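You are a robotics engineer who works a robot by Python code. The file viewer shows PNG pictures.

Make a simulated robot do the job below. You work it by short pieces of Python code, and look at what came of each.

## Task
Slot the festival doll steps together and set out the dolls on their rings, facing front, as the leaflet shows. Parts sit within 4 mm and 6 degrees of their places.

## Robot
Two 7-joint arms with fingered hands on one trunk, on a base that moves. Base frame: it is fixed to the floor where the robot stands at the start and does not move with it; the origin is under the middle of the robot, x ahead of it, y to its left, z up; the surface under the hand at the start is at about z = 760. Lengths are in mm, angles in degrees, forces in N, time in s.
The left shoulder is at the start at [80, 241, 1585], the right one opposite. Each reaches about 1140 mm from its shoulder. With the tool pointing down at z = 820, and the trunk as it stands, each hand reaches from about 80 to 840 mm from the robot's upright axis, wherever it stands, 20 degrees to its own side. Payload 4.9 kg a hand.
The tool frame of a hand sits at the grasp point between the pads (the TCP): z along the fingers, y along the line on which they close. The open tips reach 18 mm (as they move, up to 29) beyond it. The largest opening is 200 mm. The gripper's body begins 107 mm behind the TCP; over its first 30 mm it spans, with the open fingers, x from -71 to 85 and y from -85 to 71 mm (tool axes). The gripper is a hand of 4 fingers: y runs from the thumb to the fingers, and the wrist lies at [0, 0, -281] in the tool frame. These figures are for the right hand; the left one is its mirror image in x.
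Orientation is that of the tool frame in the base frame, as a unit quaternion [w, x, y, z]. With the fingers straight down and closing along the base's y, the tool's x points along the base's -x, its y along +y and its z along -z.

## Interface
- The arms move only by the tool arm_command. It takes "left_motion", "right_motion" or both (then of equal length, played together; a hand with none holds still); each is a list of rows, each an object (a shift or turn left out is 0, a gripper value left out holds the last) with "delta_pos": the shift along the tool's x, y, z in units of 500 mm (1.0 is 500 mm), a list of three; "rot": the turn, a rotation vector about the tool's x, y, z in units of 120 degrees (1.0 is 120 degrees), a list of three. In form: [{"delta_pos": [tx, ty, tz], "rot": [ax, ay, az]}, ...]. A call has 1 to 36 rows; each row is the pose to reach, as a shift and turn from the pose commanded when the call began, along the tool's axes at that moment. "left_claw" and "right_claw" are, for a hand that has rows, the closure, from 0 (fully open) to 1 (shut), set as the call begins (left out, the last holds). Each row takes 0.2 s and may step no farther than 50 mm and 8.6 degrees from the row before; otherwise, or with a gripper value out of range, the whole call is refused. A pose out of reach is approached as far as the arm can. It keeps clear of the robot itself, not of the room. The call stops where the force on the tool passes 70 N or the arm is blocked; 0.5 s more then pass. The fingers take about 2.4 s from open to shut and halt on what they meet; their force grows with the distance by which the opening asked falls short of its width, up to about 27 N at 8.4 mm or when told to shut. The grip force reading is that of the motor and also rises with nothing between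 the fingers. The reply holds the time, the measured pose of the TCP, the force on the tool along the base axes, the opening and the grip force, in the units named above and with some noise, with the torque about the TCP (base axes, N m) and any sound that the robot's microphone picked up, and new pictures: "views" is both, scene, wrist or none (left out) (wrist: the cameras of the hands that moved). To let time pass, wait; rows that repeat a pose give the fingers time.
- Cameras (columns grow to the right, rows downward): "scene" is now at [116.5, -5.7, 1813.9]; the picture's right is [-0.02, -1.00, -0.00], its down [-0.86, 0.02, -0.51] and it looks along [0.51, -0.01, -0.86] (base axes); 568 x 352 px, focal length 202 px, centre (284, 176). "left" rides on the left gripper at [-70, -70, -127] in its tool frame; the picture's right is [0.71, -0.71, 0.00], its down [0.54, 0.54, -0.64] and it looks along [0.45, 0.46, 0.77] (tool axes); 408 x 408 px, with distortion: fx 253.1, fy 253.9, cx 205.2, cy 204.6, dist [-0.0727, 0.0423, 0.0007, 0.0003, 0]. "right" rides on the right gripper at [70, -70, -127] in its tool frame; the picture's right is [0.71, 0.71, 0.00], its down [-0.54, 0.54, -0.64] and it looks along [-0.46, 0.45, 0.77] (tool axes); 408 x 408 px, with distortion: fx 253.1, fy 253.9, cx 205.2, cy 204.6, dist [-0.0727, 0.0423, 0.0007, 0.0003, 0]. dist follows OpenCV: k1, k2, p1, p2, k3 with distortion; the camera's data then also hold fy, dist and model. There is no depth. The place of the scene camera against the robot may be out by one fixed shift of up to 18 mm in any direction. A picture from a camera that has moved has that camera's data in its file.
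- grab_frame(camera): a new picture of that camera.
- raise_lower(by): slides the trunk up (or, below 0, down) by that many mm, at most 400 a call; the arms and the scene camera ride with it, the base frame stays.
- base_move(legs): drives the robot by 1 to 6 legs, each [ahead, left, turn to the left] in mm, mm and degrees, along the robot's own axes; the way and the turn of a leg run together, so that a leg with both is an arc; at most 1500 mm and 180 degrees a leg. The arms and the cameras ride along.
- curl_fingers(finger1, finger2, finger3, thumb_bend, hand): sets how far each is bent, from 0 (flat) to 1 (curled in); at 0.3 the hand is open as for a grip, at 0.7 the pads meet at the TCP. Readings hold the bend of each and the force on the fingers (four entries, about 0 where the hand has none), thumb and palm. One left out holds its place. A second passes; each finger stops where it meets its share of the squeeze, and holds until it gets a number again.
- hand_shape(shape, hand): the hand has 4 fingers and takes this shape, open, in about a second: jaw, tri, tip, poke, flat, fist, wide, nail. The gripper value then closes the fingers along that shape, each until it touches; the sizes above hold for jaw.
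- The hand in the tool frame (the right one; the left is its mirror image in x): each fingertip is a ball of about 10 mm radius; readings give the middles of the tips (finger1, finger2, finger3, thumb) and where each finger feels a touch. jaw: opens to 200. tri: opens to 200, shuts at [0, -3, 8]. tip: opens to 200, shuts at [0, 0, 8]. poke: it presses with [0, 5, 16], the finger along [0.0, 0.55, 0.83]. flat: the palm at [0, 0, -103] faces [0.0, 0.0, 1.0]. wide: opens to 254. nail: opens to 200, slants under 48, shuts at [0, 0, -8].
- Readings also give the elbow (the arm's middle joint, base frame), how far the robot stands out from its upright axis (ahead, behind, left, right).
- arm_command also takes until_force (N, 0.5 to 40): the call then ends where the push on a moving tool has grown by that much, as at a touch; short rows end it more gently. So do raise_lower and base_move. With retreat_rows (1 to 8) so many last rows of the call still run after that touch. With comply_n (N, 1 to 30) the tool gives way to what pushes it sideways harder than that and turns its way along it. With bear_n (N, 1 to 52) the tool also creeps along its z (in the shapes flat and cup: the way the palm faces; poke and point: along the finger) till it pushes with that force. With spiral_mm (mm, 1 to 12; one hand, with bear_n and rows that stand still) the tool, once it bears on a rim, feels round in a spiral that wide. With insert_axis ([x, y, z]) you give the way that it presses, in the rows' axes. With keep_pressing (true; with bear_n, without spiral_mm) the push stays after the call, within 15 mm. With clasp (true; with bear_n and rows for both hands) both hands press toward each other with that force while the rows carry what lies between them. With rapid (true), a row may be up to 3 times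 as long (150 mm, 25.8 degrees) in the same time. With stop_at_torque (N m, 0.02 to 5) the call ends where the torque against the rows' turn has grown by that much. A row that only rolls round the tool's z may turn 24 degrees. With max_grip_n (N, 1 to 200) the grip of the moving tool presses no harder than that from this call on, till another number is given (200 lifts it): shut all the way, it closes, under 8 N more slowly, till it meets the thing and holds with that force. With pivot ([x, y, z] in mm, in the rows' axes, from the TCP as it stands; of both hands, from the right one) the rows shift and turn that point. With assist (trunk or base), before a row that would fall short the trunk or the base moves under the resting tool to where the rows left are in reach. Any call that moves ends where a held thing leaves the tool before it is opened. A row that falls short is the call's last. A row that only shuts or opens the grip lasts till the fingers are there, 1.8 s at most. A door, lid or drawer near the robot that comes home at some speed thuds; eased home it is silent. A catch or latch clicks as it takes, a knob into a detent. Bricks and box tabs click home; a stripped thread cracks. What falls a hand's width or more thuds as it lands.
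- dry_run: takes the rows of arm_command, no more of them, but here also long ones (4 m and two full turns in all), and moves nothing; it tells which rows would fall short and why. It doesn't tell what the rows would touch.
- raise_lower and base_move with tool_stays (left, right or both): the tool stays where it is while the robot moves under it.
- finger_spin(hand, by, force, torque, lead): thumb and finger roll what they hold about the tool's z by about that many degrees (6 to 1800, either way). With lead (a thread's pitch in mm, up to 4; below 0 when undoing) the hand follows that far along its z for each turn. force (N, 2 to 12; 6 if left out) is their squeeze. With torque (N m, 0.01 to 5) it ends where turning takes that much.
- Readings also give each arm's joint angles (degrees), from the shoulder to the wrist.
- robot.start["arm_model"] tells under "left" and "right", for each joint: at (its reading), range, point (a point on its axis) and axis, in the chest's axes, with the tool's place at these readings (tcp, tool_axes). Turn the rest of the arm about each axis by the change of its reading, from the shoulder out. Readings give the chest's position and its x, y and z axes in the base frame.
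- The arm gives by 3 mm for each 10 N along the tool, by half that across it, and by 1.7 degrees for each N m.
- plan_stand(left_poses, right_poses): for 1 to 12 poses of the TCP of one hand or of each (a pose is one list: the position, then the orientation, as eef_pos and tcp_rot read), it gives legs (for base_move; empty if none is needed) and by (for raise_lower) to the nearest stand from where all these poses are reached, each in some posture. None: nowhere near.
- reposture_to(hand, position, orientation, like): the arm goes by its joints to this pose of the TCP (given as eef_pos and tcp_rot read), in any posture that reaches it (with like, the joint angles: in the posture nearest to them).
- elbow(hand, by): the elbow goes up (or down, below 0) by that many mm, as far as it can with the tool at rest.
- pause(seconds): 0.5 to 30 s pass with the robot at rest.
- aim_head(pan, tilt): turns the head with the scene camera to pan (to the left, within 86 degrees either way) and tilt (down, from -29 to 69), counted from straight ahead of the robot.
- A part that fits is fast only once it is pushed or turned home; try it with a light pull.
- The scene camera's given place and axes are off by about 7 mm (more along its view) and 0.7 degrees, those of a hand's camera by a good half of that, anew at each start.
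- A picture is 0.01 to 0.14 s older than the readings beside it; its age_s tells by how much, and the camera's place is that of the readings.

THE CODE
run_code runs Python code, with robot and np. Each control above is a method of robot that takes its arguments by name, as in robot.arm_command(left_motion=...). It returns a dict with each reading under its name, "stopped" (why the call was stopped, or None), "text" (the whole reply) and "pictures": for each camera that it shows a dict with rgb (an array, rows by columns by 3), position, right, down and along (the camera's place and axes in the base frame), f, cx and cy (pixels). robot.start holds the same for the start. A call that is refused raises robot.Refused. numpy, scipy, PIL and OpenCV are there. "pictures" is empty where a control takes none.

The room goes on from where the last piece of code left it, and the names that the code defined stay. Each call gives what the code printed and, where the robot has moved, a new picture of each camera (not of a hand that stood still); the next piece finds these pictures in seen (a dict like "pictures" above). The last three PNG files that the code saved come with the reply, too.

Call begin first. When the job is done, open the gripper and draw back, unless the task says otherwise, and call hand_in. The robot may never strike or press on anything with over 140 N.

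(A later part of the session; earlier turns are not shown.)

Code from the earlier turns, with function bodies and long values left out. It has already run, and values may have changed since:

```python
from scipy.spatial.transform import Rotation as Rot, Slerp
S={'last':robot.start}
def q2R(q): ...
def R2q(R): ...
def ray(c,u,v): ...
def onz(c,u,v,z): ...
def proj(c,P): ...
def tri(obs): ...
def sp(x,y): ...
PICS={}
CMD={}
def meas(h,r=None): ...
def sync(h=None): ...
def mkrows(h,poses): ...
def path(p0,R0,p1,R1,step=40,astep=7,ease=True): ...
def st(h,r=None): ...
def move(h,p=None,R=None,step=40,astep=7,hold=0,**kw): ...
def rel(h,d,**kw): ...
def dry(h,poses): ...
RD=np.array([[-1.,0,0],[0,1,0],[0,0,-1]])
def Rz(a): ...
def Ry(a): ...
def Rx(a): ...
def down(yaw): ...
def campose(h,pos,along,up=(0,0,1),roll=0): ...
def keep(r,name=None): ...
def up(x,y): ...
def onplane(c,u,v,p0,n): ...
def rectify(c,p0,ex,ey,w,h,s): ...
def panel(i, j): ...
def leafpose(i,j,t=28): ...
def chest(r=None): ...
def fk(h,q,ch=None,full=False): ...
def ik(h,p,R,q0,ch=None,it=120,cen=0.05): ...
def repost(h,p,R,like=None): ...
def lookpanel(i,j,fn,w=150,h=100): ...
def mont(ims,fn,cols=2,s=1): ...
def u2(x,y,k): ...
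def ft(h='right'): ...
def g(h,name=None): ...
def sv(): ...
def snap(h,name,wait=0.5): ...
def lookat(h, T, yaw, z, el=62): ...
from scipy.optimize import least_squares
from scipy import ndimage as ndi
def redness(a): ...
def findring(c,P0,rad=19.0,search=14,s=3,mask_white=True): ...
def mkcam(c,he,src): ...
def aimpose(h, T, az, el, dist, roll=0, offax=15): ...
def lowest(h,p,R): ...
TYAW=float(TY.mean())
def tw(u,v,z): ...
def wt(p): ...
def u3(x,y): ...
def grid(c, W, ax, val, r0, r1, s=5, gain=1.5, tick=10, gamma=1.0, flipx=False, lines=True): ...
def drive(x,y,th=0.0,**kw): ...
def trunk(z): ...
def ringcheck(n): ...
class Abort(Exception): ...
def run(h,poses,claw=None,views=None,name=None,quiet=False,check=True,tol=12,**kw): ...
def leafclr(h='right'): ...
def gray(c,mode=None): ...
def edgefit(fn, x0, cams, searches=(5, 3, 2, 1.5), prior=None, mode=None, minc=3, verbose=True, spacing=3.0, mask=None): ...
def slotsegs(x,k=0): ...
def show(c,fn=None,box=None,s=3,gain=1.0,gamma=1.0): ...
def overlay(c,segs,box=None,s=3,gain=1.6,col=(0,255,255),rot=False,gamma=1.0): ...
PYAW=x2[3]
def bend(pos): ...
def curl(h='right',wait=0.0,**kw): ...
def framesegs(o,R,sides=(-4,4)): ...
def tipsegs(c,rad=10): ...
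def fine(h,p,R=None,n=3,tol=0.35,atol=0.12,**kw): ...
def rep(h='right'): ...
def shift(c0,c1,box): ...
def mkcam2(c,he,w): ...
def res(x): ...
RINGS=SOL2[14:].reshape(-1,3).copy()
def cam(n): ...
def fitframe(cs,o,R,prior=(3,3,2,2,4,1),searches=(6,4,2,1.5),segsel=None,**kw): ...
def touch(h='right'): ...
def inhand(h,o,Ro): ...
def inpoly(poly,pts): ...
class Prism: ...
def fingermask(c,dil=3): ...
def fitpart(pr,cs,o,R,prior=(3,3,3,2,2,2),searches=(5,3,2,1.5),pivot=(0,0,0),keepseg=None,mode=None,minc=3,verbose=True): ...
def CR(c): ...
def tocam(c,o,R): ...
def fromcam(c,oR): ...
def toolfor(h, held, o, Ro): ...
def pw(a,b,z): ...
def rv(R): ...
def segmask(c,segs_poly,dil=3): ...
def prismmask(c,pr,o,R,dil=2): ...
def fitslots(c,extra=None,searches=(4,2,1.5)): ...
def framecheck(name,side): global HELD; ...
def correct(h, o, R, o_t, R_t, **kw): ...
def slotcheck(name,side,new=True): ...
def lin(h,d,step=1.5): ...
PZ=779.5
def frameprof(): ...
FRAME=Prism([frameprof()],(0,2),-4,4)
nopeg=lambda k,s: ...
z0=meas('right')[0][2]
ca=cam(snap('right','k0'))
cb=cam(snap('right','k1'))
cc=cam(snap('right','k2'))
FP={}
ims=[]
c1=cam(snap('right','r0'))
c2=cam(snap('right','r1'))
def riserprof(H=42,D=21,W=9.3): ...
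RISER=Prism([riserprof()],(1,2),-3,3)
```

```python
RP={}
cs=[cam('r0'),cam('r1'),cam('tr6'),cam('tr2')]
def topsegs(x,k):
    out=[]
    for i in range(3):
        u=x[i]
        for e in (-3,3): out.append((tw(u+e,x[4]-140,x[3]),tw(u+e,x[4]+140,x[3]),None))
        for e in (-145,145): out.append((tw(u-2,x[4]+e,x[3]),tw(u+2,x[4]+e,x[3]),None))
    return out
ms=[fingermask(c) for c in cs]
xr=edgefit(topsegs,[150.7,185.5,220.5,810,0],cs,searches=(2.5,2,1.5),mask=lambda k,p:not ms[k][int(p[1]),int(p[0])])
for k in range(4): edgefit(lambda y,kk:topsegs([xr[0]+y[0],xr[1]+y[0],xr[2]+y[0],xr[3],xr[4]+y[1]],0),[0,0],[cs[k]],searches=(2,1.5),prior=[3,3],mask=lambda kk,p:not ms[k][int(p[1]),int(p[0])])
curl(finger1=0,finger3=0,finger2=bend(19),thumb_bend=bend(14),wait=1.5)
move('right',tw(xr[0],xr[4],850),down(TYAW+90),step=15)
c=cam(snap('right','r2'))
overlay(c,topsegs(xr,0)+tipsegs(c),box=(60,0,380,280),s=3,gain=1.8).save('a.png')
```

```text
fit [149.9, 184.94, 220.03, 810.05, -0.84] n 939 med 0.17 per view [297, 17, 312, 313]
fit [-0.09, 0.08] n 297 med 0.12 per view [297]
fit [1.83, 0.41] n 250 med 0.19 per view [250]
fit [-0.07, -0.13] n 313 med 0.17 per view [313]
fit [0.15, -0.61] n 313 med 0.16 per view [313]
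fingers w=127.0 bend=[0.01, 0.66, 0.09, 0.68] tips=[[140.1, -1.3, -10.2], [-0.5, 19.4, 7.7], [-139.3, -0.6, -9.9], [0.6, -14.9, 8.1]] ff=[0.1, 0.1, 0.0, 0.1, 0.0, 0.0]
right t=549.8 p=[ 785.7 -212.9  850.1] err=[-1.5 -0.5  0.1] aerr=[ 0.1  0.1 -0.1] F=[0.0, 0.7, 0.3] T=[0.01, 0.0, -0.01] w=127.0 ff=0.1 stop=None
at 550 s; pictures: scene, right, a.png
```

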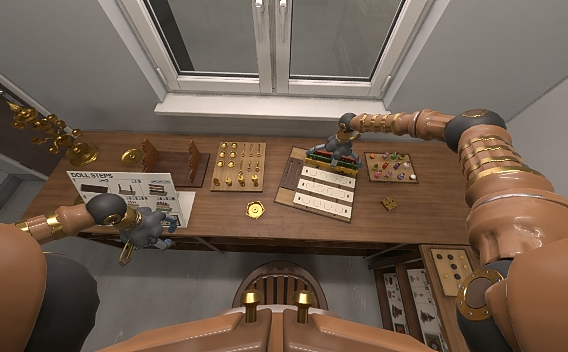

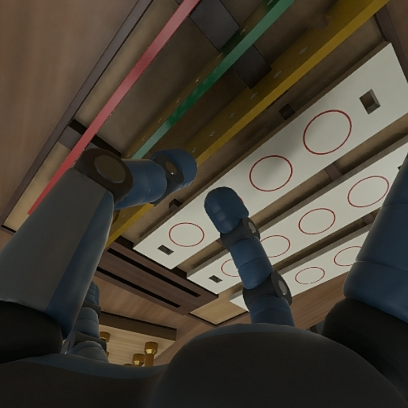

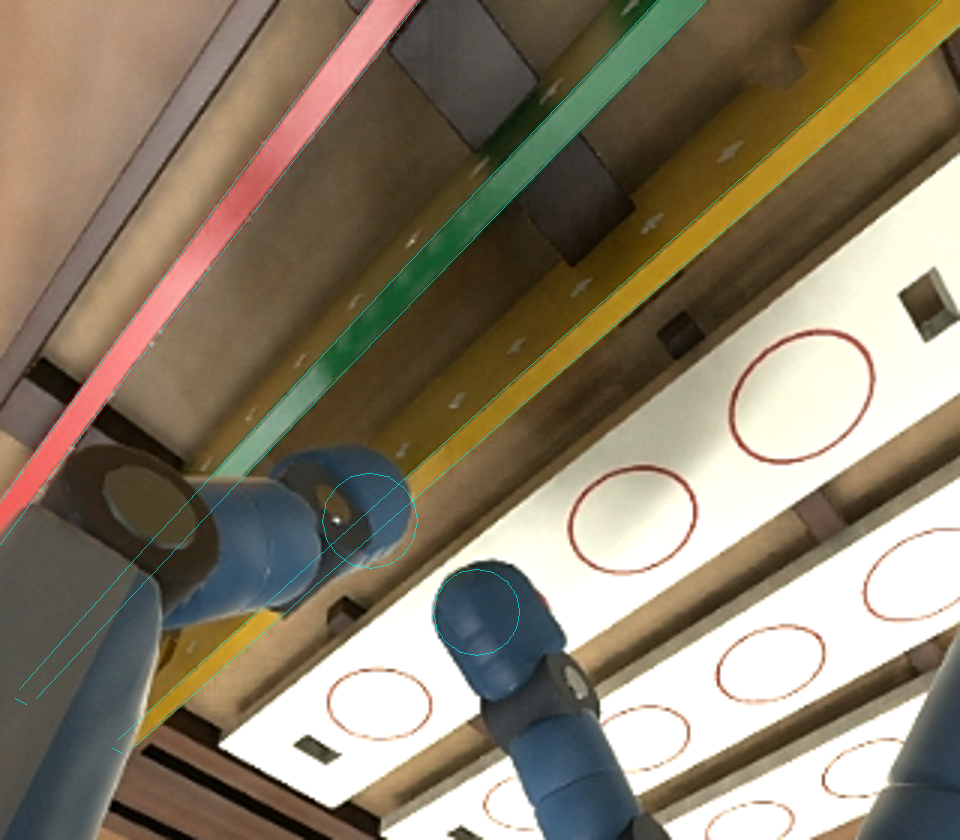

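```python
move('right',tw(xr[0]-0.5,xr[4],828),step=8,quiet=True); print(wt(meas('right')[0]))
r=run('right',lin('right',[0,0,813.5-828],1.5),until_force=2); keep(robot.pause(seconds=0.5)); print(wt(meas('right')[0]),ft(),touch())
c=cam(snap('right','r3'))
overlay(c,topsegs(xr,0),box=(100,60,340,280),s=3.5,gain=2).save('a.png')
```

```text
[149.3   0.4 826.3]
right t=553.8 p=[ 788.5 -213.   813.7] err=[ 1.8 -0.7  0.2] aerr=[ 0.1  0.1 -0.1] F=[0.3, 0.0, 0.2] T=[-0.01, -0.01, -0.01] w=127.0 ff=0.0 stop=None
[151.3  -1.  813.8] fingers w=127.0 bend=[0.01, 0.66, 0.09, 0.68] tips=[[140.1, -1.3, -10.2], [-0.5, 19.4, 7.7], [-139.3, -0.6, -9.9], [0.6, -14.9, 8.1]] ff=[0.0, 0.1, 0.0, 0.0, 0.1, 0.0] None
at 555 s; pictures: scene, right, a.png
```

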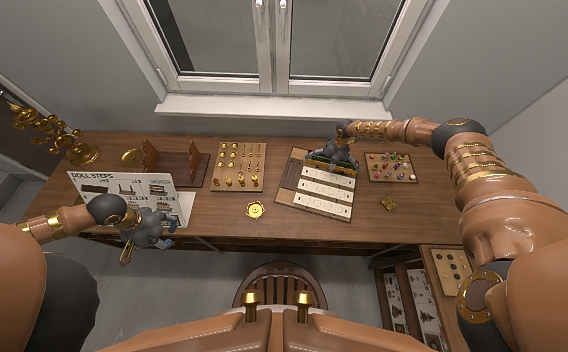

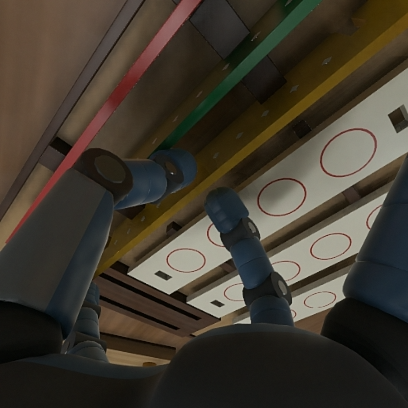

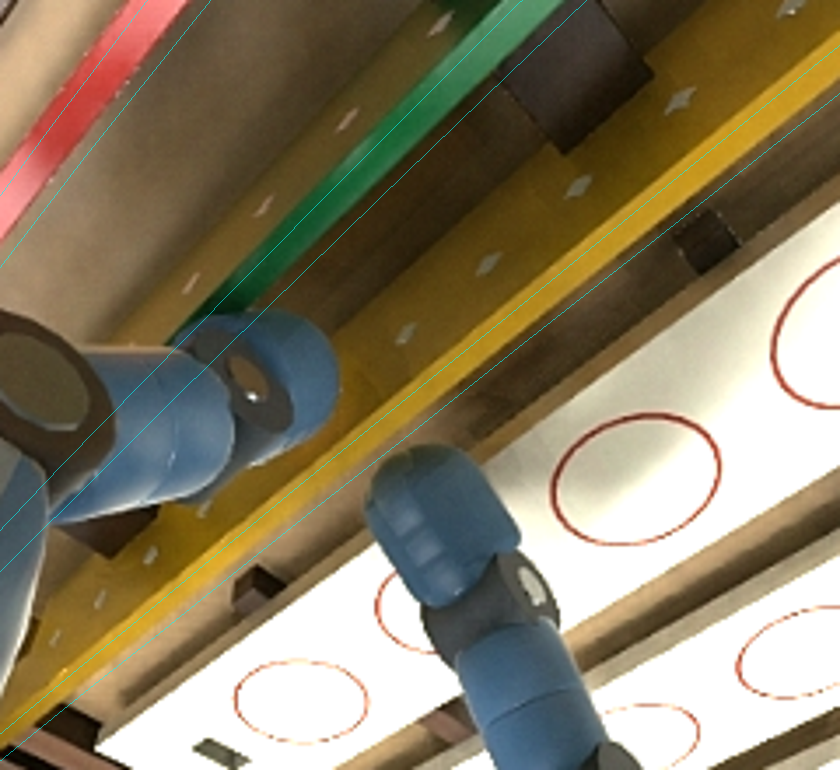

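```python
def movecam(c,x):
    d=dict(c); dR=Rot.from_rotvec(np.radians(x[3:6])).as_matrix(); p,R=c['tcp']
    d['position']=p+x[:3]+dR@(c['position']-p)
    for k in ('right','down','along'): d[k]=dR@c[k]
    d['tcp']=(p+x[:3],dR@R); return d
def refcam(c,segs,prior=(1.5,1.5,1.5,0.3,0.3,0.3),searches=(7,4,2,1.5),extra=None,**kw):
    m=fingermask(c); p,R=c['tcp']
    if extra is not None: m=m|extra
    def fn(x,k):
        dR=Rot.from_rotvec(np.radians(x[3:6])).as_matrix()
        return [(p+dR.T@(np.array(s[0])-p-x[:3]),p+dR.T@(np.array(s[1])-p-x[:3]),s[2] if len(s)>2 else None) for s in segs]
    x=edgefit(fn,np.zeros(6),[c],searches=searches,prior=prior,mask=lambda k,q:not m[int(q[1]),int(q[0])],**kw)
    return movecam(c,x)
TZ=float(RINGS[:,2].mean()); TC=[wt(RINGS[4*i:4*i+4].mean(0)) for i in range(3)]; print(TC)
def treadtop(o,R,holes=True):
    W=lambda a,b:o+R@np.array([a,b,0]); out=[]
    for e in (-1,1):
        out+=[(W(29*e,-142+71*j),W(29*e,-142+71*(j+1)),R@[e,0,0]) for j in range(4)]
        out.append((W(-27,145*e),W(27,145*e),R@[0,e,0]))
        if holes:
            for f in (-1,1):
                out.append((W(-7,120*e+4.75*f),W(7,120*e+4.75*f),R@[0,-f,0])); out.append((W(8.75*f,120*e-3.2),W(8.75*f,120*e+3.2),R@[-f,0,0]))
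    return out
TRS=sum([treadtop(tw(*t),Rz(TYAW)) for t in TC],[])
for n in ('r1','r2','r3'):
    c=cam(n); c2=refcam(c,TRS+topsegs(xr,0)[8:],minc=6); print(n,wt(c['tcp'][0]),wt(c2['tcp'][0]), 'raw cam',np.round(c['tcp'][1].T@(PICS[n]['position']-c['tcp'][0]),1))
overlay(c2,topsegs(xr,0)+TRS+tipsegs(c2),box=(60,0,408,330),s=2.6,gain=1.6).save('a.png')
```

```text
[array([ 85.1,  -0.3, 785.8]), array([ -0.2,  -0.1, 785.8]), array([-85.4,   0. , 785.7])]
fit [-1.7, 1.19, -0.47, -0.07, -0.12, 0.07] n 511 med 0.06 per view [511]
r1 [151.8  -1.  899.8] [149.8  -0.3 899.3] raw cam [  70.3  -68.8 -124.7]
fit [-0.01, 0.64, -0.56, -0.11, -0.2, 0.17] n 435 med 0.06 per view [435]
r2 [148.6  -1.9 849.9] [148.4  -1.3 849.3] raw cam [  70.6  -71.1 -125.5]
fit [-1.58, 0.94, 0.32, -0.11, -0.2, 0.16] n 330 med 0.05 per view [330]
r3 [151.4  -1.  813.8] [149.6  -0.5 814.1] raw cam [  69.2  -67.8 -126.3]
at 555 s; pictures: a.png
```

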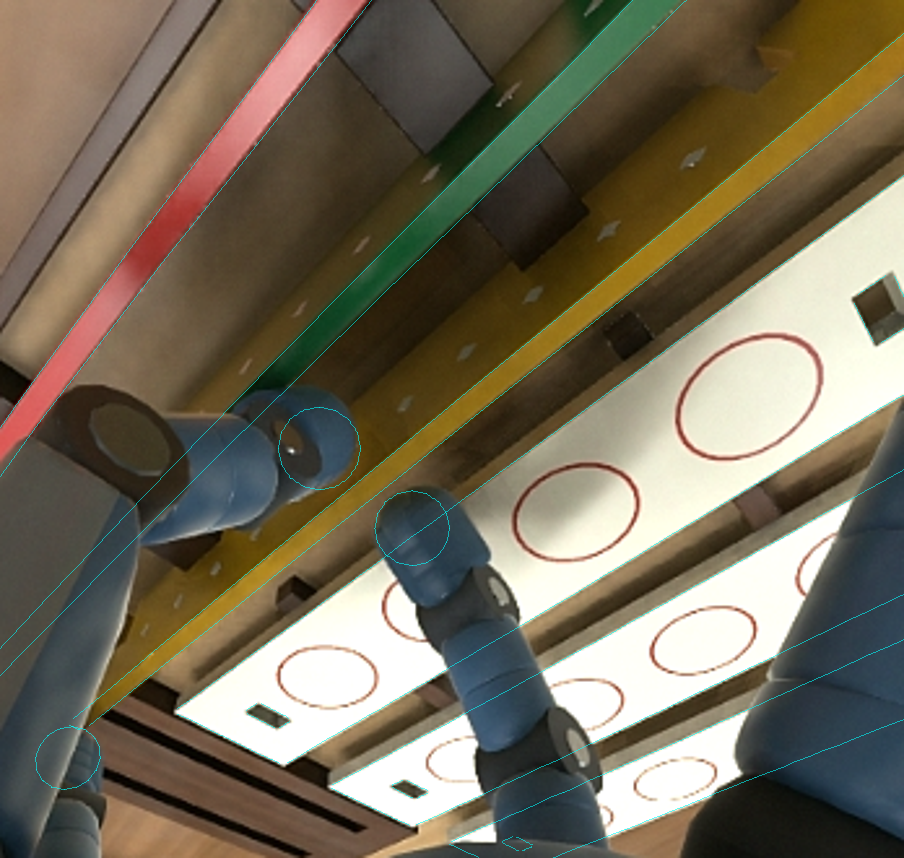

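```python
r=run('right',lin('right',[0,0,-1.5],0.75),until_force=2,quiet=True)
curl(finger2=bend(13),wait=0.0)
curl(finger2=0.715,thumb_bend=0.715,wait=1.0); print(touch(),S['last']['right_mean force'])
ff=S['last']['right_finger forces']
if min(ff[1],ff[4])>4:
    r=run('right',lin('right',[0,0,22],2),until_force=4); c=cam(snap('right','r4')); print(ft(),touch(),S['last']['right_mean force'])
```

```text
fingers w=127.0 bend=[0.01, 0.68, 0.09, 0.68] tips=[[140.1, -1.3, -10.2], [-0.1, 14.4, 7.7], [-139.3, -0.6, -9.9], [0.6, -14.9, 8.1]] ff=[0.0, 0.0, 0.0, 0.0, 0.0, 0.0]
fingers w=126.4 bend=[0.01, 0.69, 0.09, 0.69] tips=[[140.1, -1.3, -10.2], [-0.6, 9.7, 9.5], [-139.3, -0.6, -9.9], [-0.5, -10.2, 6.7]] ff=[0.0, 8.4, 0.0, 0.0, 7.7, 0.1]
[None, [0.1, 3.3, 8.7], None, [-0.2, -3.2, 6.9]] [-0.55, 0.58, 0.39]
right t=561.1 p=[ 786.6 -212.7  832.5] err=[-0.1 -0.4 -1.5] aerr=[ 0.2 -0.  -0.1] F=[-0.6, 0.2, 0.2] T=[0.03, -0.02, -0.04] w=126.3 ff=8.2 stop=None
fingers w=126.3 bend=[0.01, 0.69, 0.09, 0.69] tips=[[140.1, -1.3, -10.2], [0.0, 11.4, 8.9], [-139.3, -0.6, -9.9], [-0.1, -9.6, 6.3]] ff=[0.0, 7.6, 0.1, 0.1, 7.6, 0.1] [None, [-0.3, 3.9, 7.2], None, [0.5, -1.8, 7.3]] [0.28, -0.24, -0.5]
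at 562 s; pictures: scene, right
```

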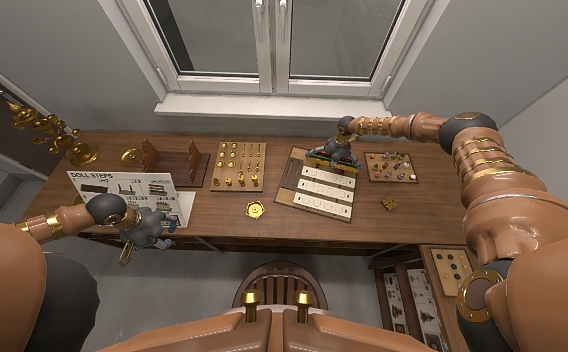

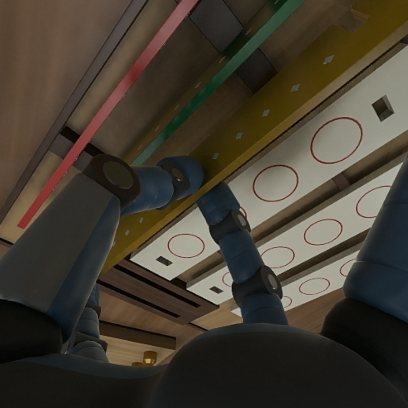

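```python
rel('right',[0,0,120],step=20,quiet=True)
move('right',[640,-330,1000],down(80),step=25,quiet=True); print(ft(),touch())
c=cam(snap('right','r5'))
def riser0(c):
    p,R=c['tcp']; Ro=R@RD.T@Rz(-90); return p+Ro@np.array([0,0,-2-42.]),Ro
o,R=riser0(c)
chroma=lambda a:a.max(2)-a.min(2)
o,R,sg=fitpart(RISER,[c],o,R,pivot=(0,0,36),prior=(1.5,1.5,1.5,2,10,2),searches=(10,7,4,2,1.5),minc=2)
overlay(c,sg[0],box=(80,0,408,300),s=3,gain=2).save('a.png')
```

```text
fingers w=126.3 bend=[0.01, 0.69, 0.09, 0.69] tips=[[140.1, -1.3, -10.2], [0.0, 11.4, 8.9], [-139.3, -0.6, -9.9], [-0.2, -9.4, 5.8]] ff=[0.1, 7.6, 0.0, 0.0, 7.4, 0.0] [None, [0.1, 3.7, 7.8], None, [0.4, -1.4, 8.6]]
fit [-0.12, -0.64, -2.0, -0.28, -10.07, -0.01] n 252 med 0.14 per view [252]
at 566 s; pictures: scene, right, a.png
```

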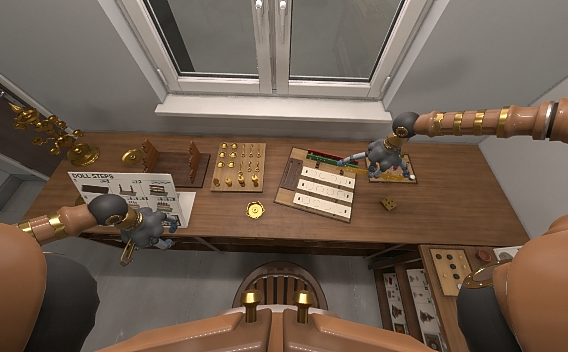

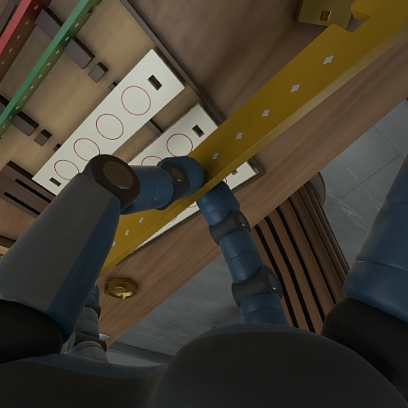

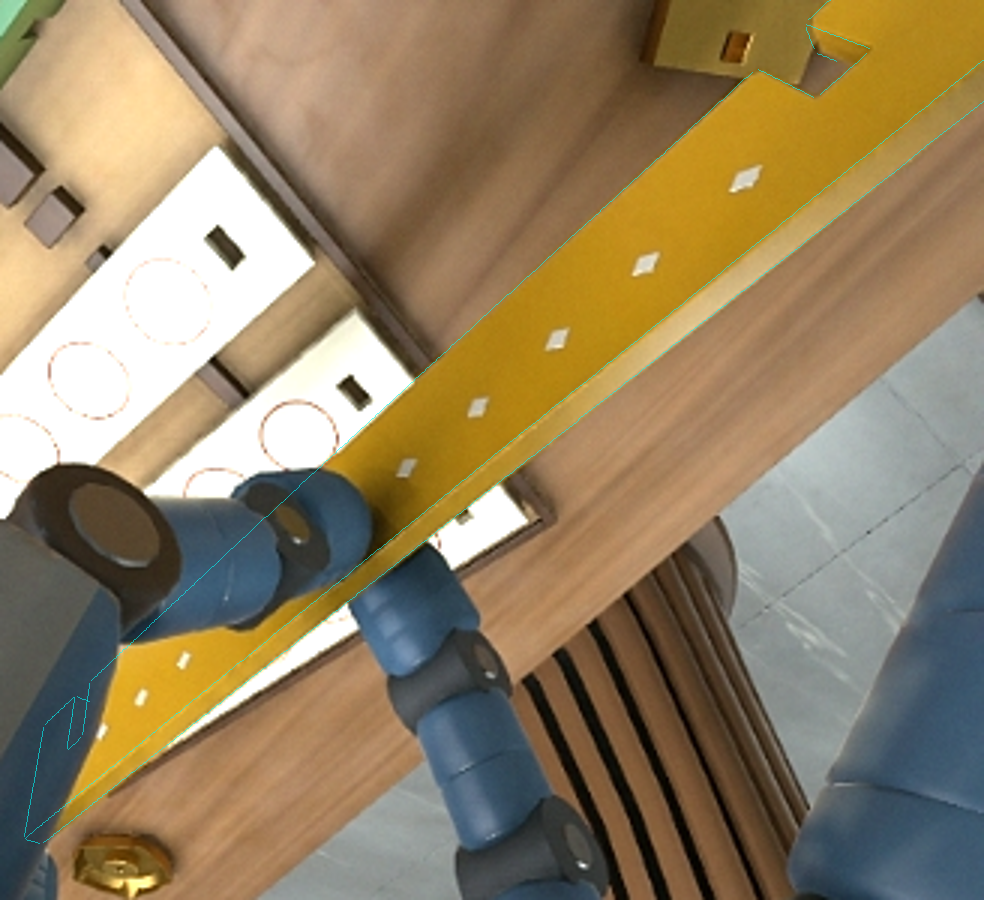

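```python
HELD=tocam(c,o,R)
move('right',[770,-100,1020],down(90+PYAW),step=25,quiet=True)
drive(60,720)
def risertarget(i,dz=0): return pw(-93+62*i+12,0,PZ+45*(i+1)-22.5-21+dz),Rz(PYAW)
ot,Rt_=risertarget(1,43.5+25); pt,Rt=toolfor('right',HELD,ot,Rt_); print(pt,Rt[:,2])
move('right',[pt[0],pt[1],1010],Rt,step=20,quiet=True); move('right',pt,Rt,step=15); print(leafclr(),S['last']['right_joint angles'])
c=cam(snap('right','r6')); o,R=fromcam(c,HELD)
o,R,sg=fitpart(RISER,[c],o,R,pivot=(0,0,36),prior=(1,1,1,1,4,1),searches=(4,2,1.5),minc=3); HELD=tocam(c,o,R)
def framevis(c,keep=lambda s:True):
    out=[]
    for side in (1,-1):
        o,R=FP[side]; out+=[(o+R@a,o+R@b,None) for a,b in FRAME.visible(R.T@(c['position']-o)) if a[2]>5 and nopeg(0,(a,b)) and keep((a,b))]
    return out
FP={1:(pw(0,120,PZ),Rz(PYAW)),-1:(pw(0,-120,PZ),Rz(PYAW))}
overlay(c,sg[0]+framevis(c),box=(80,0,408,330),s=3,gain=2.2).save('a.png')
```

```text
base [60.7, 701.2, -0.0] None L [ 356.8 1145.9  966.5] R [ 771.   540.4 1017.5]
[751.  655.5 940. ] [-0.2  0.  -1. ]
right t=577.8 p=[751.2 656.5 941.5] err=[0.2 1.  1.5] aerr=[-0.2 -0.2  0.1] F=[0.3, 0.0, -0.2] T=[0.0, 0.0, -0.01] w=126.2 ff=8.0 stop=None
[282, 175] [16.8, 78.3, -116.0, 71.4, 95.5, -66.9, -124.9]
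fit [0.4, -0.05, 0.7, -0.09, -0.25, 0.13] n 269 med 0.09 per view [269]
at 578 s; pictures: scene, right, left, a.png
```

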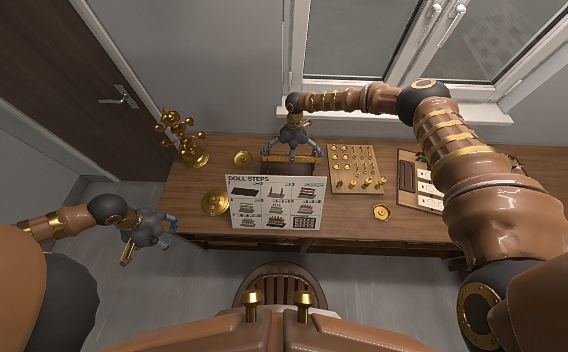

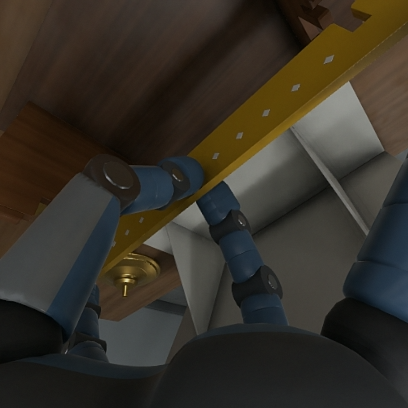

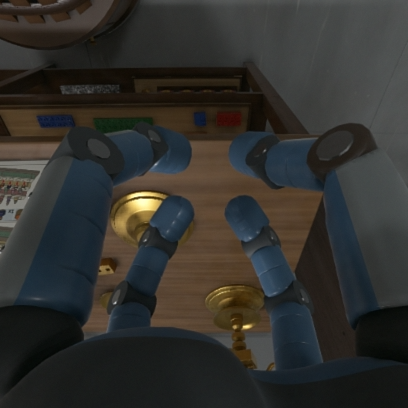

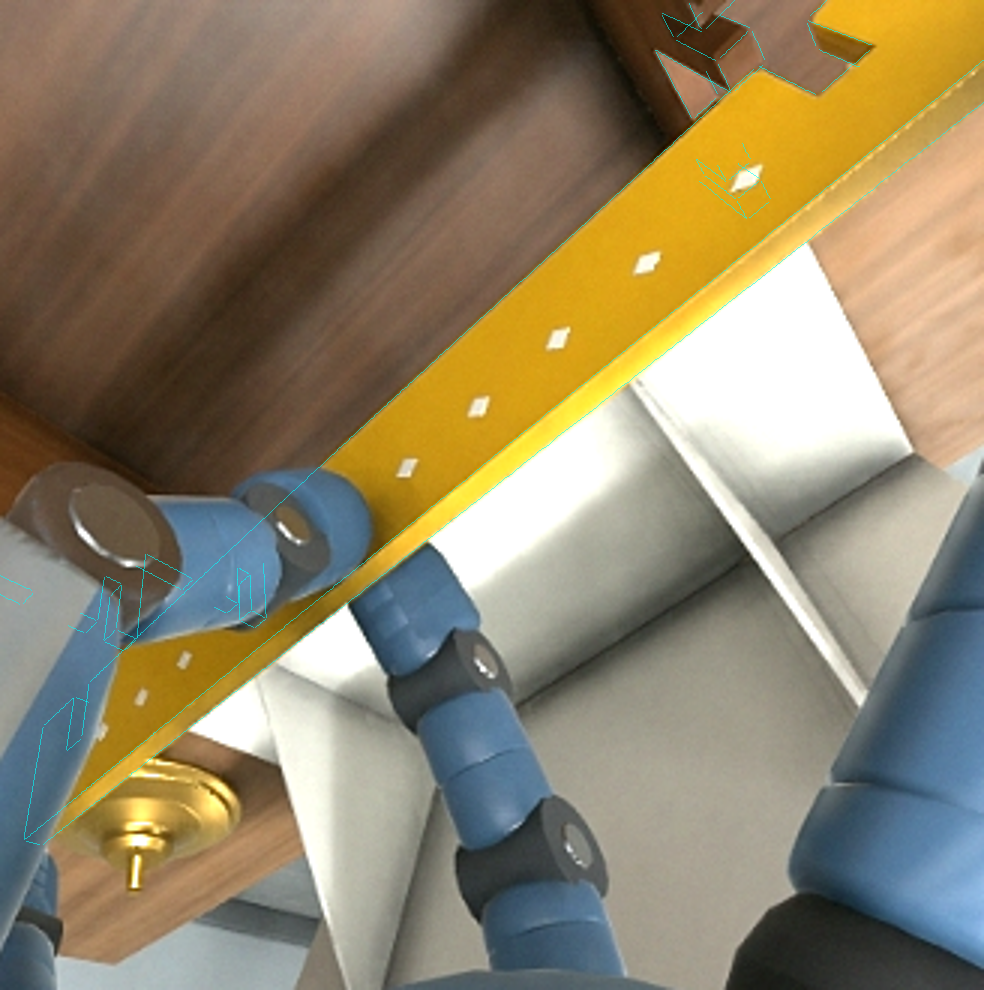

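```python
def framevis(c):
    out=[]
    for side in (1,-1):
        o,R=FP[side]; out+=[(o+R@a,o+R@b,None) for a,b in FRAME.visible(R.T@(c['position']-o)) if min(a[2],b[2])>=0 and nopeg(0,(a,b))]
        s=4*np.sign((R.T@(c['position']-o))[1]); out+=[(o+R@[a,s,0],o+R@[a+30,s,0],None) for a in range(-75,75,30)]
    return out
PLACED=[]
def placedvis(c):
    out=[]
    for pr,o,R in PLACED: out+=[(o+R@a,o+R@b,None) for a,b in pr.visible(R.T@(c['position']-o),piece=25)]
    return out
def unocc(c,segs,solids):
    out=[]
    for s in segs:
        m=(np.array(s[0])+np.array(s[1]))/2; v=c['position']-m; v/=np.linalg.norm(v); Q=m+v*np.r_[np.arange(1.0,12,0.5),np.arange(12,260,1.5)][:,None]
        if not any(pr.inside((Q-o)@R).any() for pr,o,R in solids): out.append(s)
    return out
def solids(): return [(FRAME,*FP[1]),(FRAME,*FP[-1])]+PLACED
def risercheck(name,i,refit=True,box=(80,0,408,330),s=3):
    global HELD
    c=cam(snap('right',name)); o,R=fromcam(c,HELD)
    if refit:
        o,R,sg=fitpart(RISER,[c],o,R,pivot=(0,0,36),prior=(0.7,0.7,0.7,1,3,1),searches=(3,2,1.5),minc=3,keepseg=refit if callable(refit) else None); HELD=tocam(c,o,R)
    segs=unocc(c,framevis(c)+placedvis(c),solids()+[(RISER,o,R)])
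    c2=refcam(c,segs,extra=prismmask(c,RISER,o,R,dil=2),searches=(4,3,2,1.5),minc=2)
    o,R=fromcam(c2,HELD); ot,Rt_=risertarget(i)
    print('right roof',np.round(Rt_.T@(o+R@[0,-120,21]-ot)-[0,-120,21],2).tolist(),'left roof',np.round(Rt_.T@(o+R@[0,120,21]-ot)-[0,120,21],2).tolist(),'turn',rv(Rt_.T@R))
    overlay(c2,segs+[(o+R@a,o+R@b) for a,b in RISER.visible(R.T@(c2['position']-o))],box=box,s=s,gain=2.4).save('a.png')
    return c2,o,R
c,o,R=risercheck('r7',1)
correct('right',o,R,*risertarget(1,43.5+6),step=6)
c,o,R=risercheck('r8',1)
```

```text
fit [0.07, 0.04, 0.09, 0.01, 0.02, -0.0] n 268 med 0.08 per view [268]
fit [-0.25, -0.22, -0.2, -0.01, 0.08, 0.07] n 58 med 0.23 per view [58]
right roof [1.2, 0.75, 71.09] left roof [-0.16, 0.74, 69.88] turn [-0.29, -0.44, 0.33]
right t=580.0 p=[750.8 656.4 919.6] err=[0.1 1.8 0.6] aerr=[ 0.1 -0.1  0.5] F=[-0.3, -0.4, -0.9] T=[-0.01, -0.01, 0.02] w=126.2 ff=7.8 stop=None
fit [-0.01, 0.03, 0.01, -0.04, -0.07, 0.02] n 268 med 0.07 per view [268]
fit [-0.08, -0.26, -0.25, -0.02, 0.14, -0.1] n 42 med 0.21 per view [42]
right roof [0.16, 0.32, 48.59] left roof [-0.48, 0.32, 49.04] turn [0.11, 0.12, 0.15]
at 581 s; pictures: scene, right, a.png
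```

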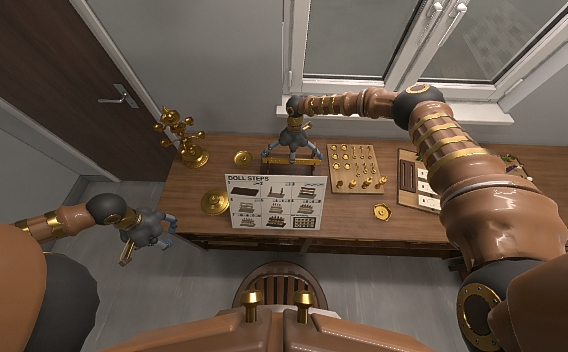

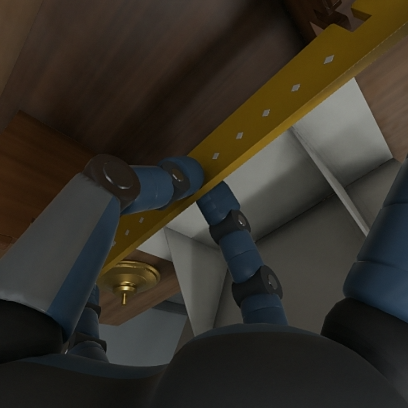

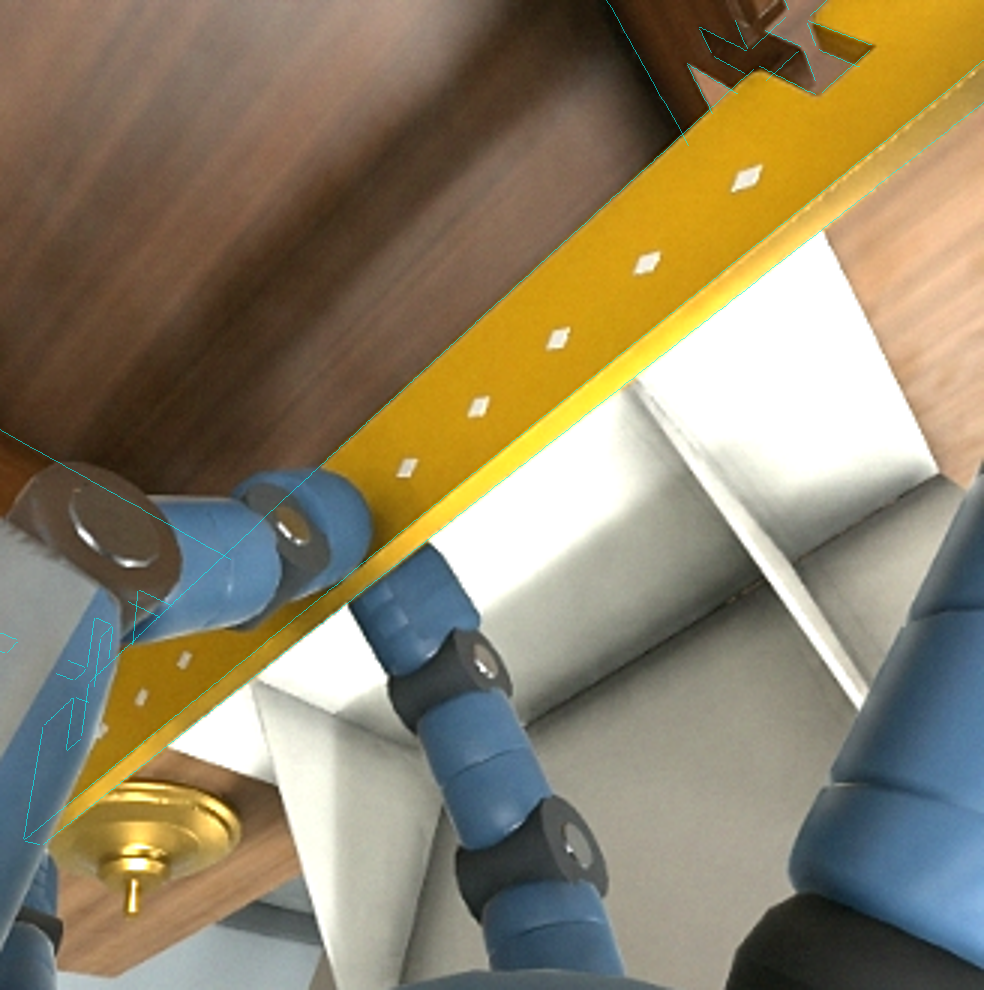

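```python
r=run('right',lin('right',[0.1,-0.3,-22],1.5),until_force=2)
c,o,R=risercheck('r9',1,box=(220,0,408,130),s=5); print(S['last']['right_mean force'],ft())
```

```text
right t=584.1 p=[752.3 655.4 895.1] err=[ 1.5  1.1 -1.9] aerr=[ 0.  -0.1  0.5] F=[-0.1, -0.3, -0.5] T=[0.01, 0.0, 0.0] w=126.2 ff=7.4 stop=None
fit [0.04, -0.02, 0.12, 0.27, -0.16, -0.2] n 251 med 0.05 per view [251]
fit [-2.17, 0.04, 0.61, -0.02, -0.1, 0.05] n 40 med 0.2 per view [40]
right roof [-0.84, -0.02, 24.34] left roof [-1.17, -0.02, 26.08] turn [0.42, -0.25, 0.08]
[0.02, -0.37, -0.55] fingers w=126.2 bend=[0.01, 0.69, 0.09, 0.69] tips=[[140.1, -1.3, -10.2], [-0.3, 11.9, 9.9], [-139.3, -0.6, -9.9], [-0.2, -9.4, 5.8]] ff=[0.1, 7.5, 0.0, 0.0, 7.5, 0.0]
at 585 s; pictures: scene, right, a.png
```

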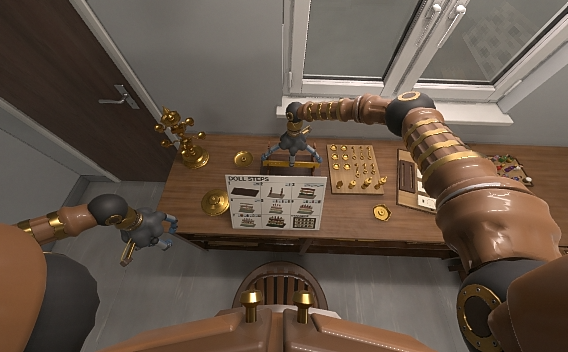

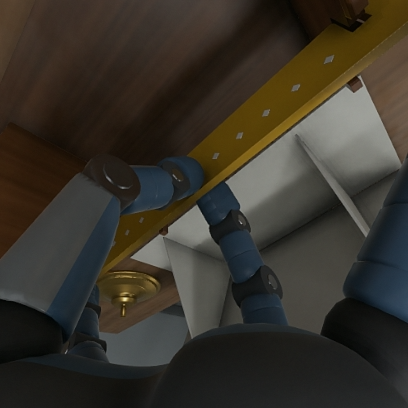

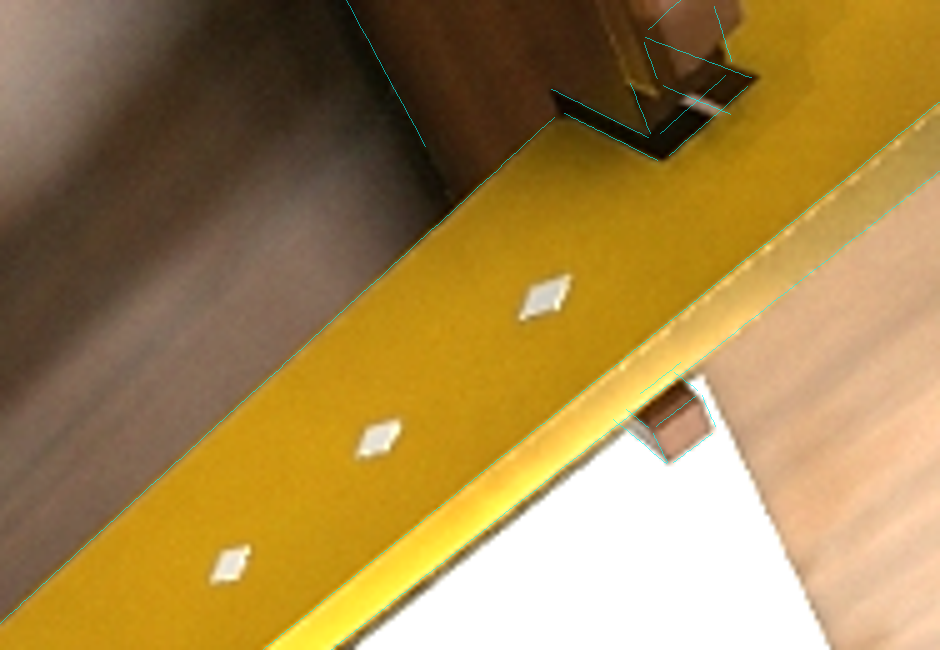

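```python
rel('right',[0.7,0,0],quiet=True)
r=run('right',lin('right',[0,0,-12],1.0),until_force=2)
c,o,R=risercheck('r10',1,box=(100,0,408,280),s=3); print(S['last']['right_mean force'],ft())
```

```text
right t=587.7 p=[752.8 655.3 888.9] err=[1.3 1.  3.9] aerr=[ 0.  -0.1  0.5] F=[0.6, -0.7, -1.2] T=[-0.04, -0.01, -0.01] w=126.3 ff=6.2 stop=stopped in row 11 (right hand): the force on the tool changed by as much as was asked; the commanded pose now lies on the row's line, as far along as the tool got
fit [1.05, 0.12, -0.02, -0.32, -0.49, -0.83] n 122 med 0.41 per view [122]
fit [-0.12, -0.32, -0.04, 0.09, -0.0, 0.02] n 53 med 0.42 per view [53]
right roof [1.27, -0.07, 17.87] left roof [5.09, -0.1, 18.39] turn [0.12, -0.73, -0.91]
[-0.06, 0.06, -0.64] fingers w=126.3 bend=[0.01, 0.68, 0.0, 0.7] tips=[[140.1, -1.3, -10.2], [-0.1, 13.1, 8.6], [-141.3, 0.6, -10.6], [0.0, -8.2, 7.7]] ff=[0.1, 7.0, 0.4, 0.1, 6.4, 0.0]
at 588 s; pictures: scene, right, a.png
```

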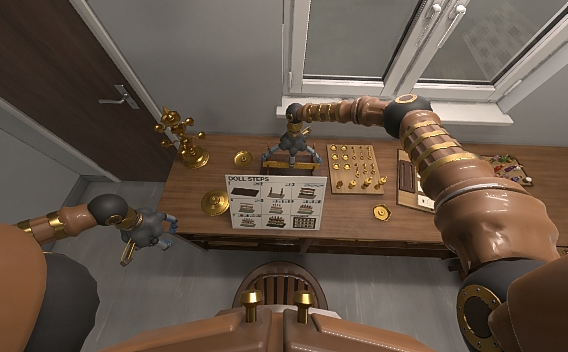

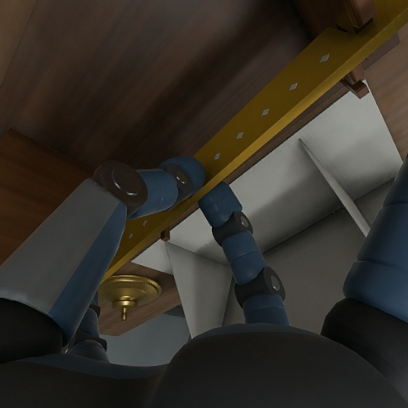

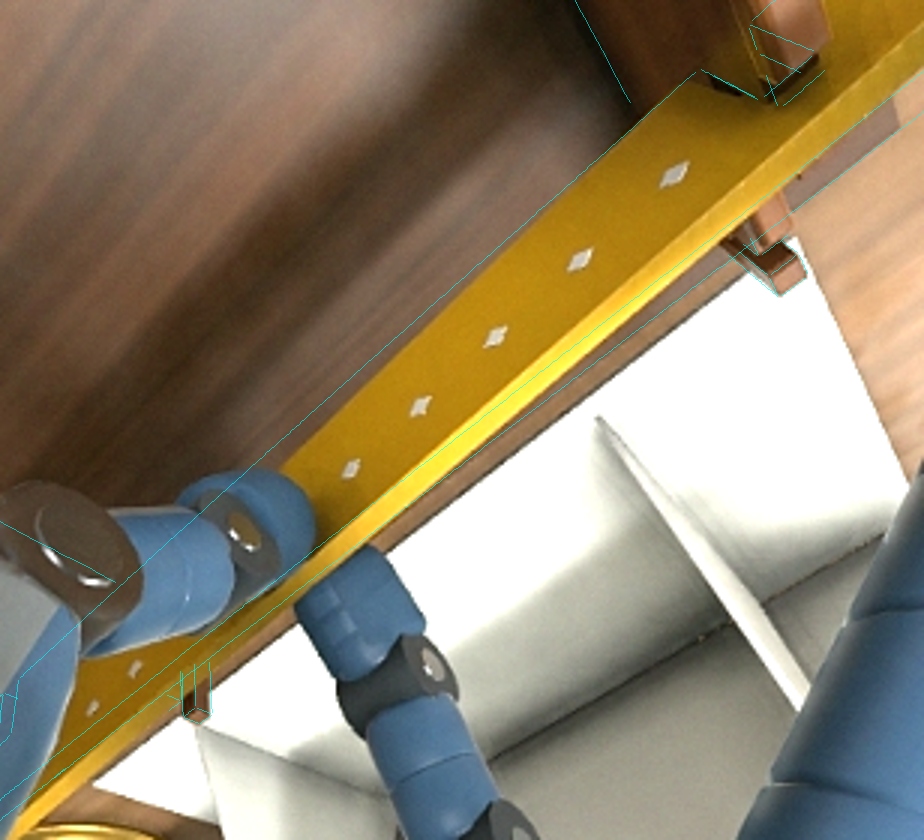

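```python
def finddots(c,o,R,sr=6):
    side=3*np.sign((R.T@(c['position']-o))[0]); m=fingermask(c,dil=1); a=ndi.gaussian_filter(c['rgb'].astype(np.float32).min(2),0.7); a=a-ndi.median_filter(a,11); out=[]
    for y in range(-100,101,20):
        L=np.array([side,y,26.]); u,v=proj(c,o+R@L)[0]; iu,iv=int(round(u)),int(round(v))
        if not(sr+4<iu<403-sr and sr+4<iv<403-sr) or m[iv,iu]: continue
        w=a[iv-sr:iv+sr+1,iu-sr:iu+sr+1]; j,i=np.unravel_index(w.argmax(),w.shape)
        if w.max()<12 or min(i,j)==0 or max(i,j)==2*sr: continue
        j+=iv-sr;i+=iu-sr; ww=np.clip(a[j-4:j+5,i-4:i+5]-0.3*w.max(),0,None); yy,xx=np.mgrid[-4:5,-4:5]
        out.append((L,np.array([i+(ww*xx).sum()/ww.sum(),j+(ww*yy).sum()/ww.sum()])))
    return out
def fitriser(c,o,R,wide=False,verbose=True):
    D=finddots(c,o,R); pv=np.array([0,0,36.])
    def pose(x):
        Rr=R@Rot.from_rotvec(np.radians(x[3:6])).as_matrix(); return o+R@(x[:3]+pv)-Rr@pv,Rr
    def res(x):
        oo,Rr=pose(x); return np.concatenate([proj(c,oo+Rr@L)[0]-uv for L,uv in D]+[x/np.array([3,3,3,5,10,5])])
    if len(D)>=4:
        s=least_squares(res,np.zeros(6),loss='soft_l1',f_scale=0.5); o,R=pose(s.x)
        if verbose: print('dots',len(D),np.round(s.x,2).tolist())
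    # roll about the dot line: pick the best by edge strength
    G=ndi.gaussian_filter(c['rgb'].astype(np.float32),(0.7,0.7,0)); E=np.sqrt(sum(ndi.sobel(G[...,k],0)**2+ndi.sobel(G[...,k],1)**2 for k in range(3))); E=np.minimum(E,60)*(~fingermask(c))
    side=3*np.sign((R.T@(c['position']-o))[0]); pd=np.array([side,0,26.]); best=[]
    ys=np.linspace(-110,110,111)
    for a in np.arange(-14,14.1,0.5):
        Rr=R@Ry(a); oo=o+R@pd-Rr@pd; sc=0
        for xx,zz in ((side,0),(side,42),(-side,42)):
            uv=proj(c,oo+np.c_[np.full(111,xx),ys,np.full(111,zz)]@Rr.T); sc+=ndi.map_coordinates(E,[uv[:,1],uv[:,0]],order=1).sum()
        best.append((sc,a))
    a=max(best)[1]; Rr=R@Ry(a); o=o+R@pd-Rr@pd; R=Rr
    if verbose: print('roll',a)
    return fitpart(RISER,[c],o,R,pivot=(0,0,36),prior=(0.7,0.7,0.7,0.7,2,0.7),searches=(2,1.5),minc=3,keepseg=lambda k,s:not(110<abs(s[0][1])<130 and s[0][2]<30) or wide,verbose=verbose)
def risercheck(name,i,new=True,box=(80,0,408,330),s=3,wide=False):
    global HELD
    c=cam(snap('right',name) if new else name); o,R=fromcam(c,HELD)
    o,R,sg=fitriser(c,o,R,wide); HELD=tocam(c,o,R)
    segs=unocc(c,framevis(c)+placedvis(c),solids()+[(RISER,o,R)])
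    c2=refcam(c,segs,extra=prismmask(c,RISER,o,R,dil=2),searches=(4,3,2,1.5),minc=2)
    o,R=fromcam(c2,HELD); ot,Rt_=risertarget(i)
    print('right roof',np.round(Rt_.T@(o+R@[0,-120,21]-ot)-[0,-120,21],2).tolist(),'left roof',np.round(Rt_.T@(o+R@[0,120,21]-ot)-[0,120,21],2).tolist(),'turn',rv(Rt_.T@R))
    overlay(c2,segs+[(o+R@a,o+R@b) for a,b in RISER.visible(R.T@(c2['position']-o))],box=box,s=s,gain=2.4).save('a.png')
    return c2,o,R
c,o,R=risercheck('r10',1,new=False,box=(100,0,408,280))
```

```text
dots 6 [-1.84, -0.27, 0.67, 1.82, 2.16, 2.04]
roll 3.5
fit [-1.1, 0.0, -1.48, 0.3, 0.02, -0.01] n 221 med 0.07 per view [221]
fit [-0.2, -0.44, -0.16, 0.18, 0.05, 0.01] n 57 med 0.34 per view [57]
right roof [1.39, 0.27, 12.58] left roof [-3.11, 0.03, 22.4] turn [2.3, 4.99, 1.18]
at 588 s; pictures: a.png
```

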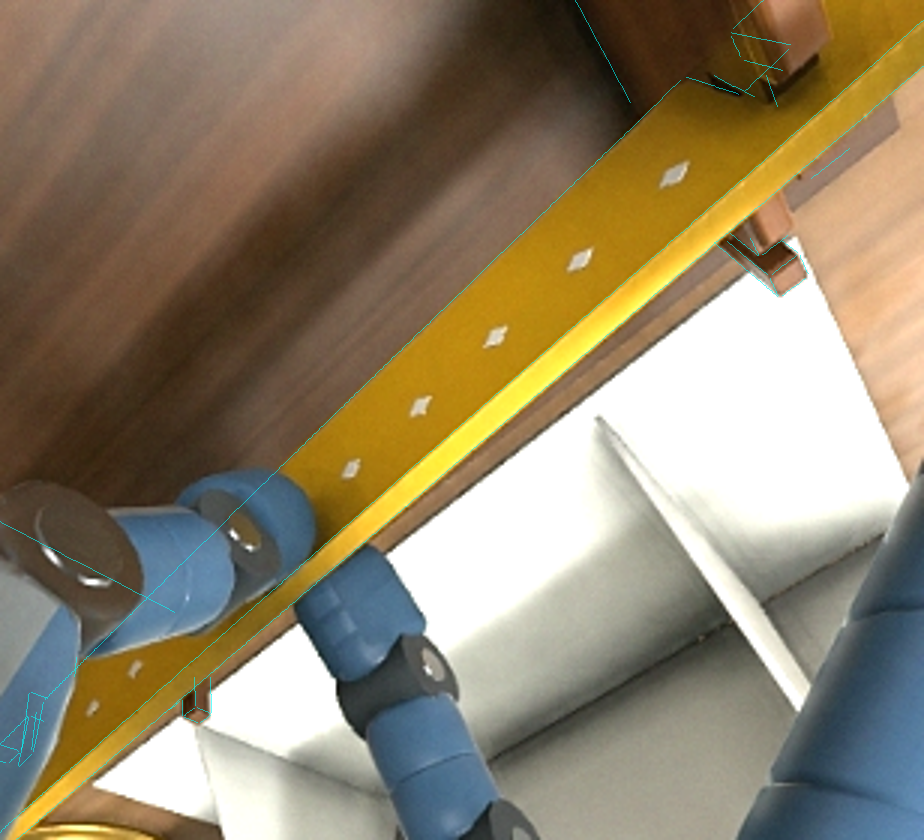

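```python
ot,Rt_=risertarget(1)
mid=o+R@[0,0,21]; Rn=Rt_@Rx(2.3); midt=ot+Rt_@[0,0,21+17.8]
p0,R0_=CMD['right']; pm,_=meas('right'); dR=Rn@R.T; dp=midt+dR@(pm-mid)-pm; print(dp,rv(dR))
r=run('right',path(p0,R0_,p0+dp,dR@R0_,0.6,0.7,False),until_force=3)
c,o,R=risercheck('r11',1,box=(100,0,408,280)); print(S['last']['right_mean force'],ft())
```

```text
[-1.3 -0.2  0.6] [-0.1, -4.96, -1.28]
right t=590.6 p=[749.3 656.  889.5] err=[-2.2  0.9 -0. ] aerr=[ 0.   0.3 -0.4] F=[0.9, 0.4, 0.6] T=[-0.01, -0.03, -0.01] w=126.6 ff=6.5 stop=None
dots 7 [0.45, -0.09, 0.3, 0.59, -1.03, 1.6]
roll 3.0
fit [-0.09, 0.0, 0.24, -0.24, 0.58, 0.27] n 238 med 0.05 per view [238]
fit [-1.78, -2.1, -0.13, 0.43, -0.13, -0.28] n 70 med 0.27 per view [70]
right roof [-0.67, -0.67, 12.45] left roof [-6.35, -1.05, 24.72] turn [2.9, 2.77, 1.43]
[0.12, -0.09, -0.5] fingers w=126.6 bend=[0.01, 0.69, 0.0, 0.7] tips=[[140.1, -1.3, -10.2], [0.4, 12.0, 9.1], [-139.5, 0.2, -9.8], [0.0, -8.2, 7.7]] ff=[0.0, 6.9, 0.1, 0.1, 7.0, 0.1]
at 591 s; pictures: scene, right, a.png
```

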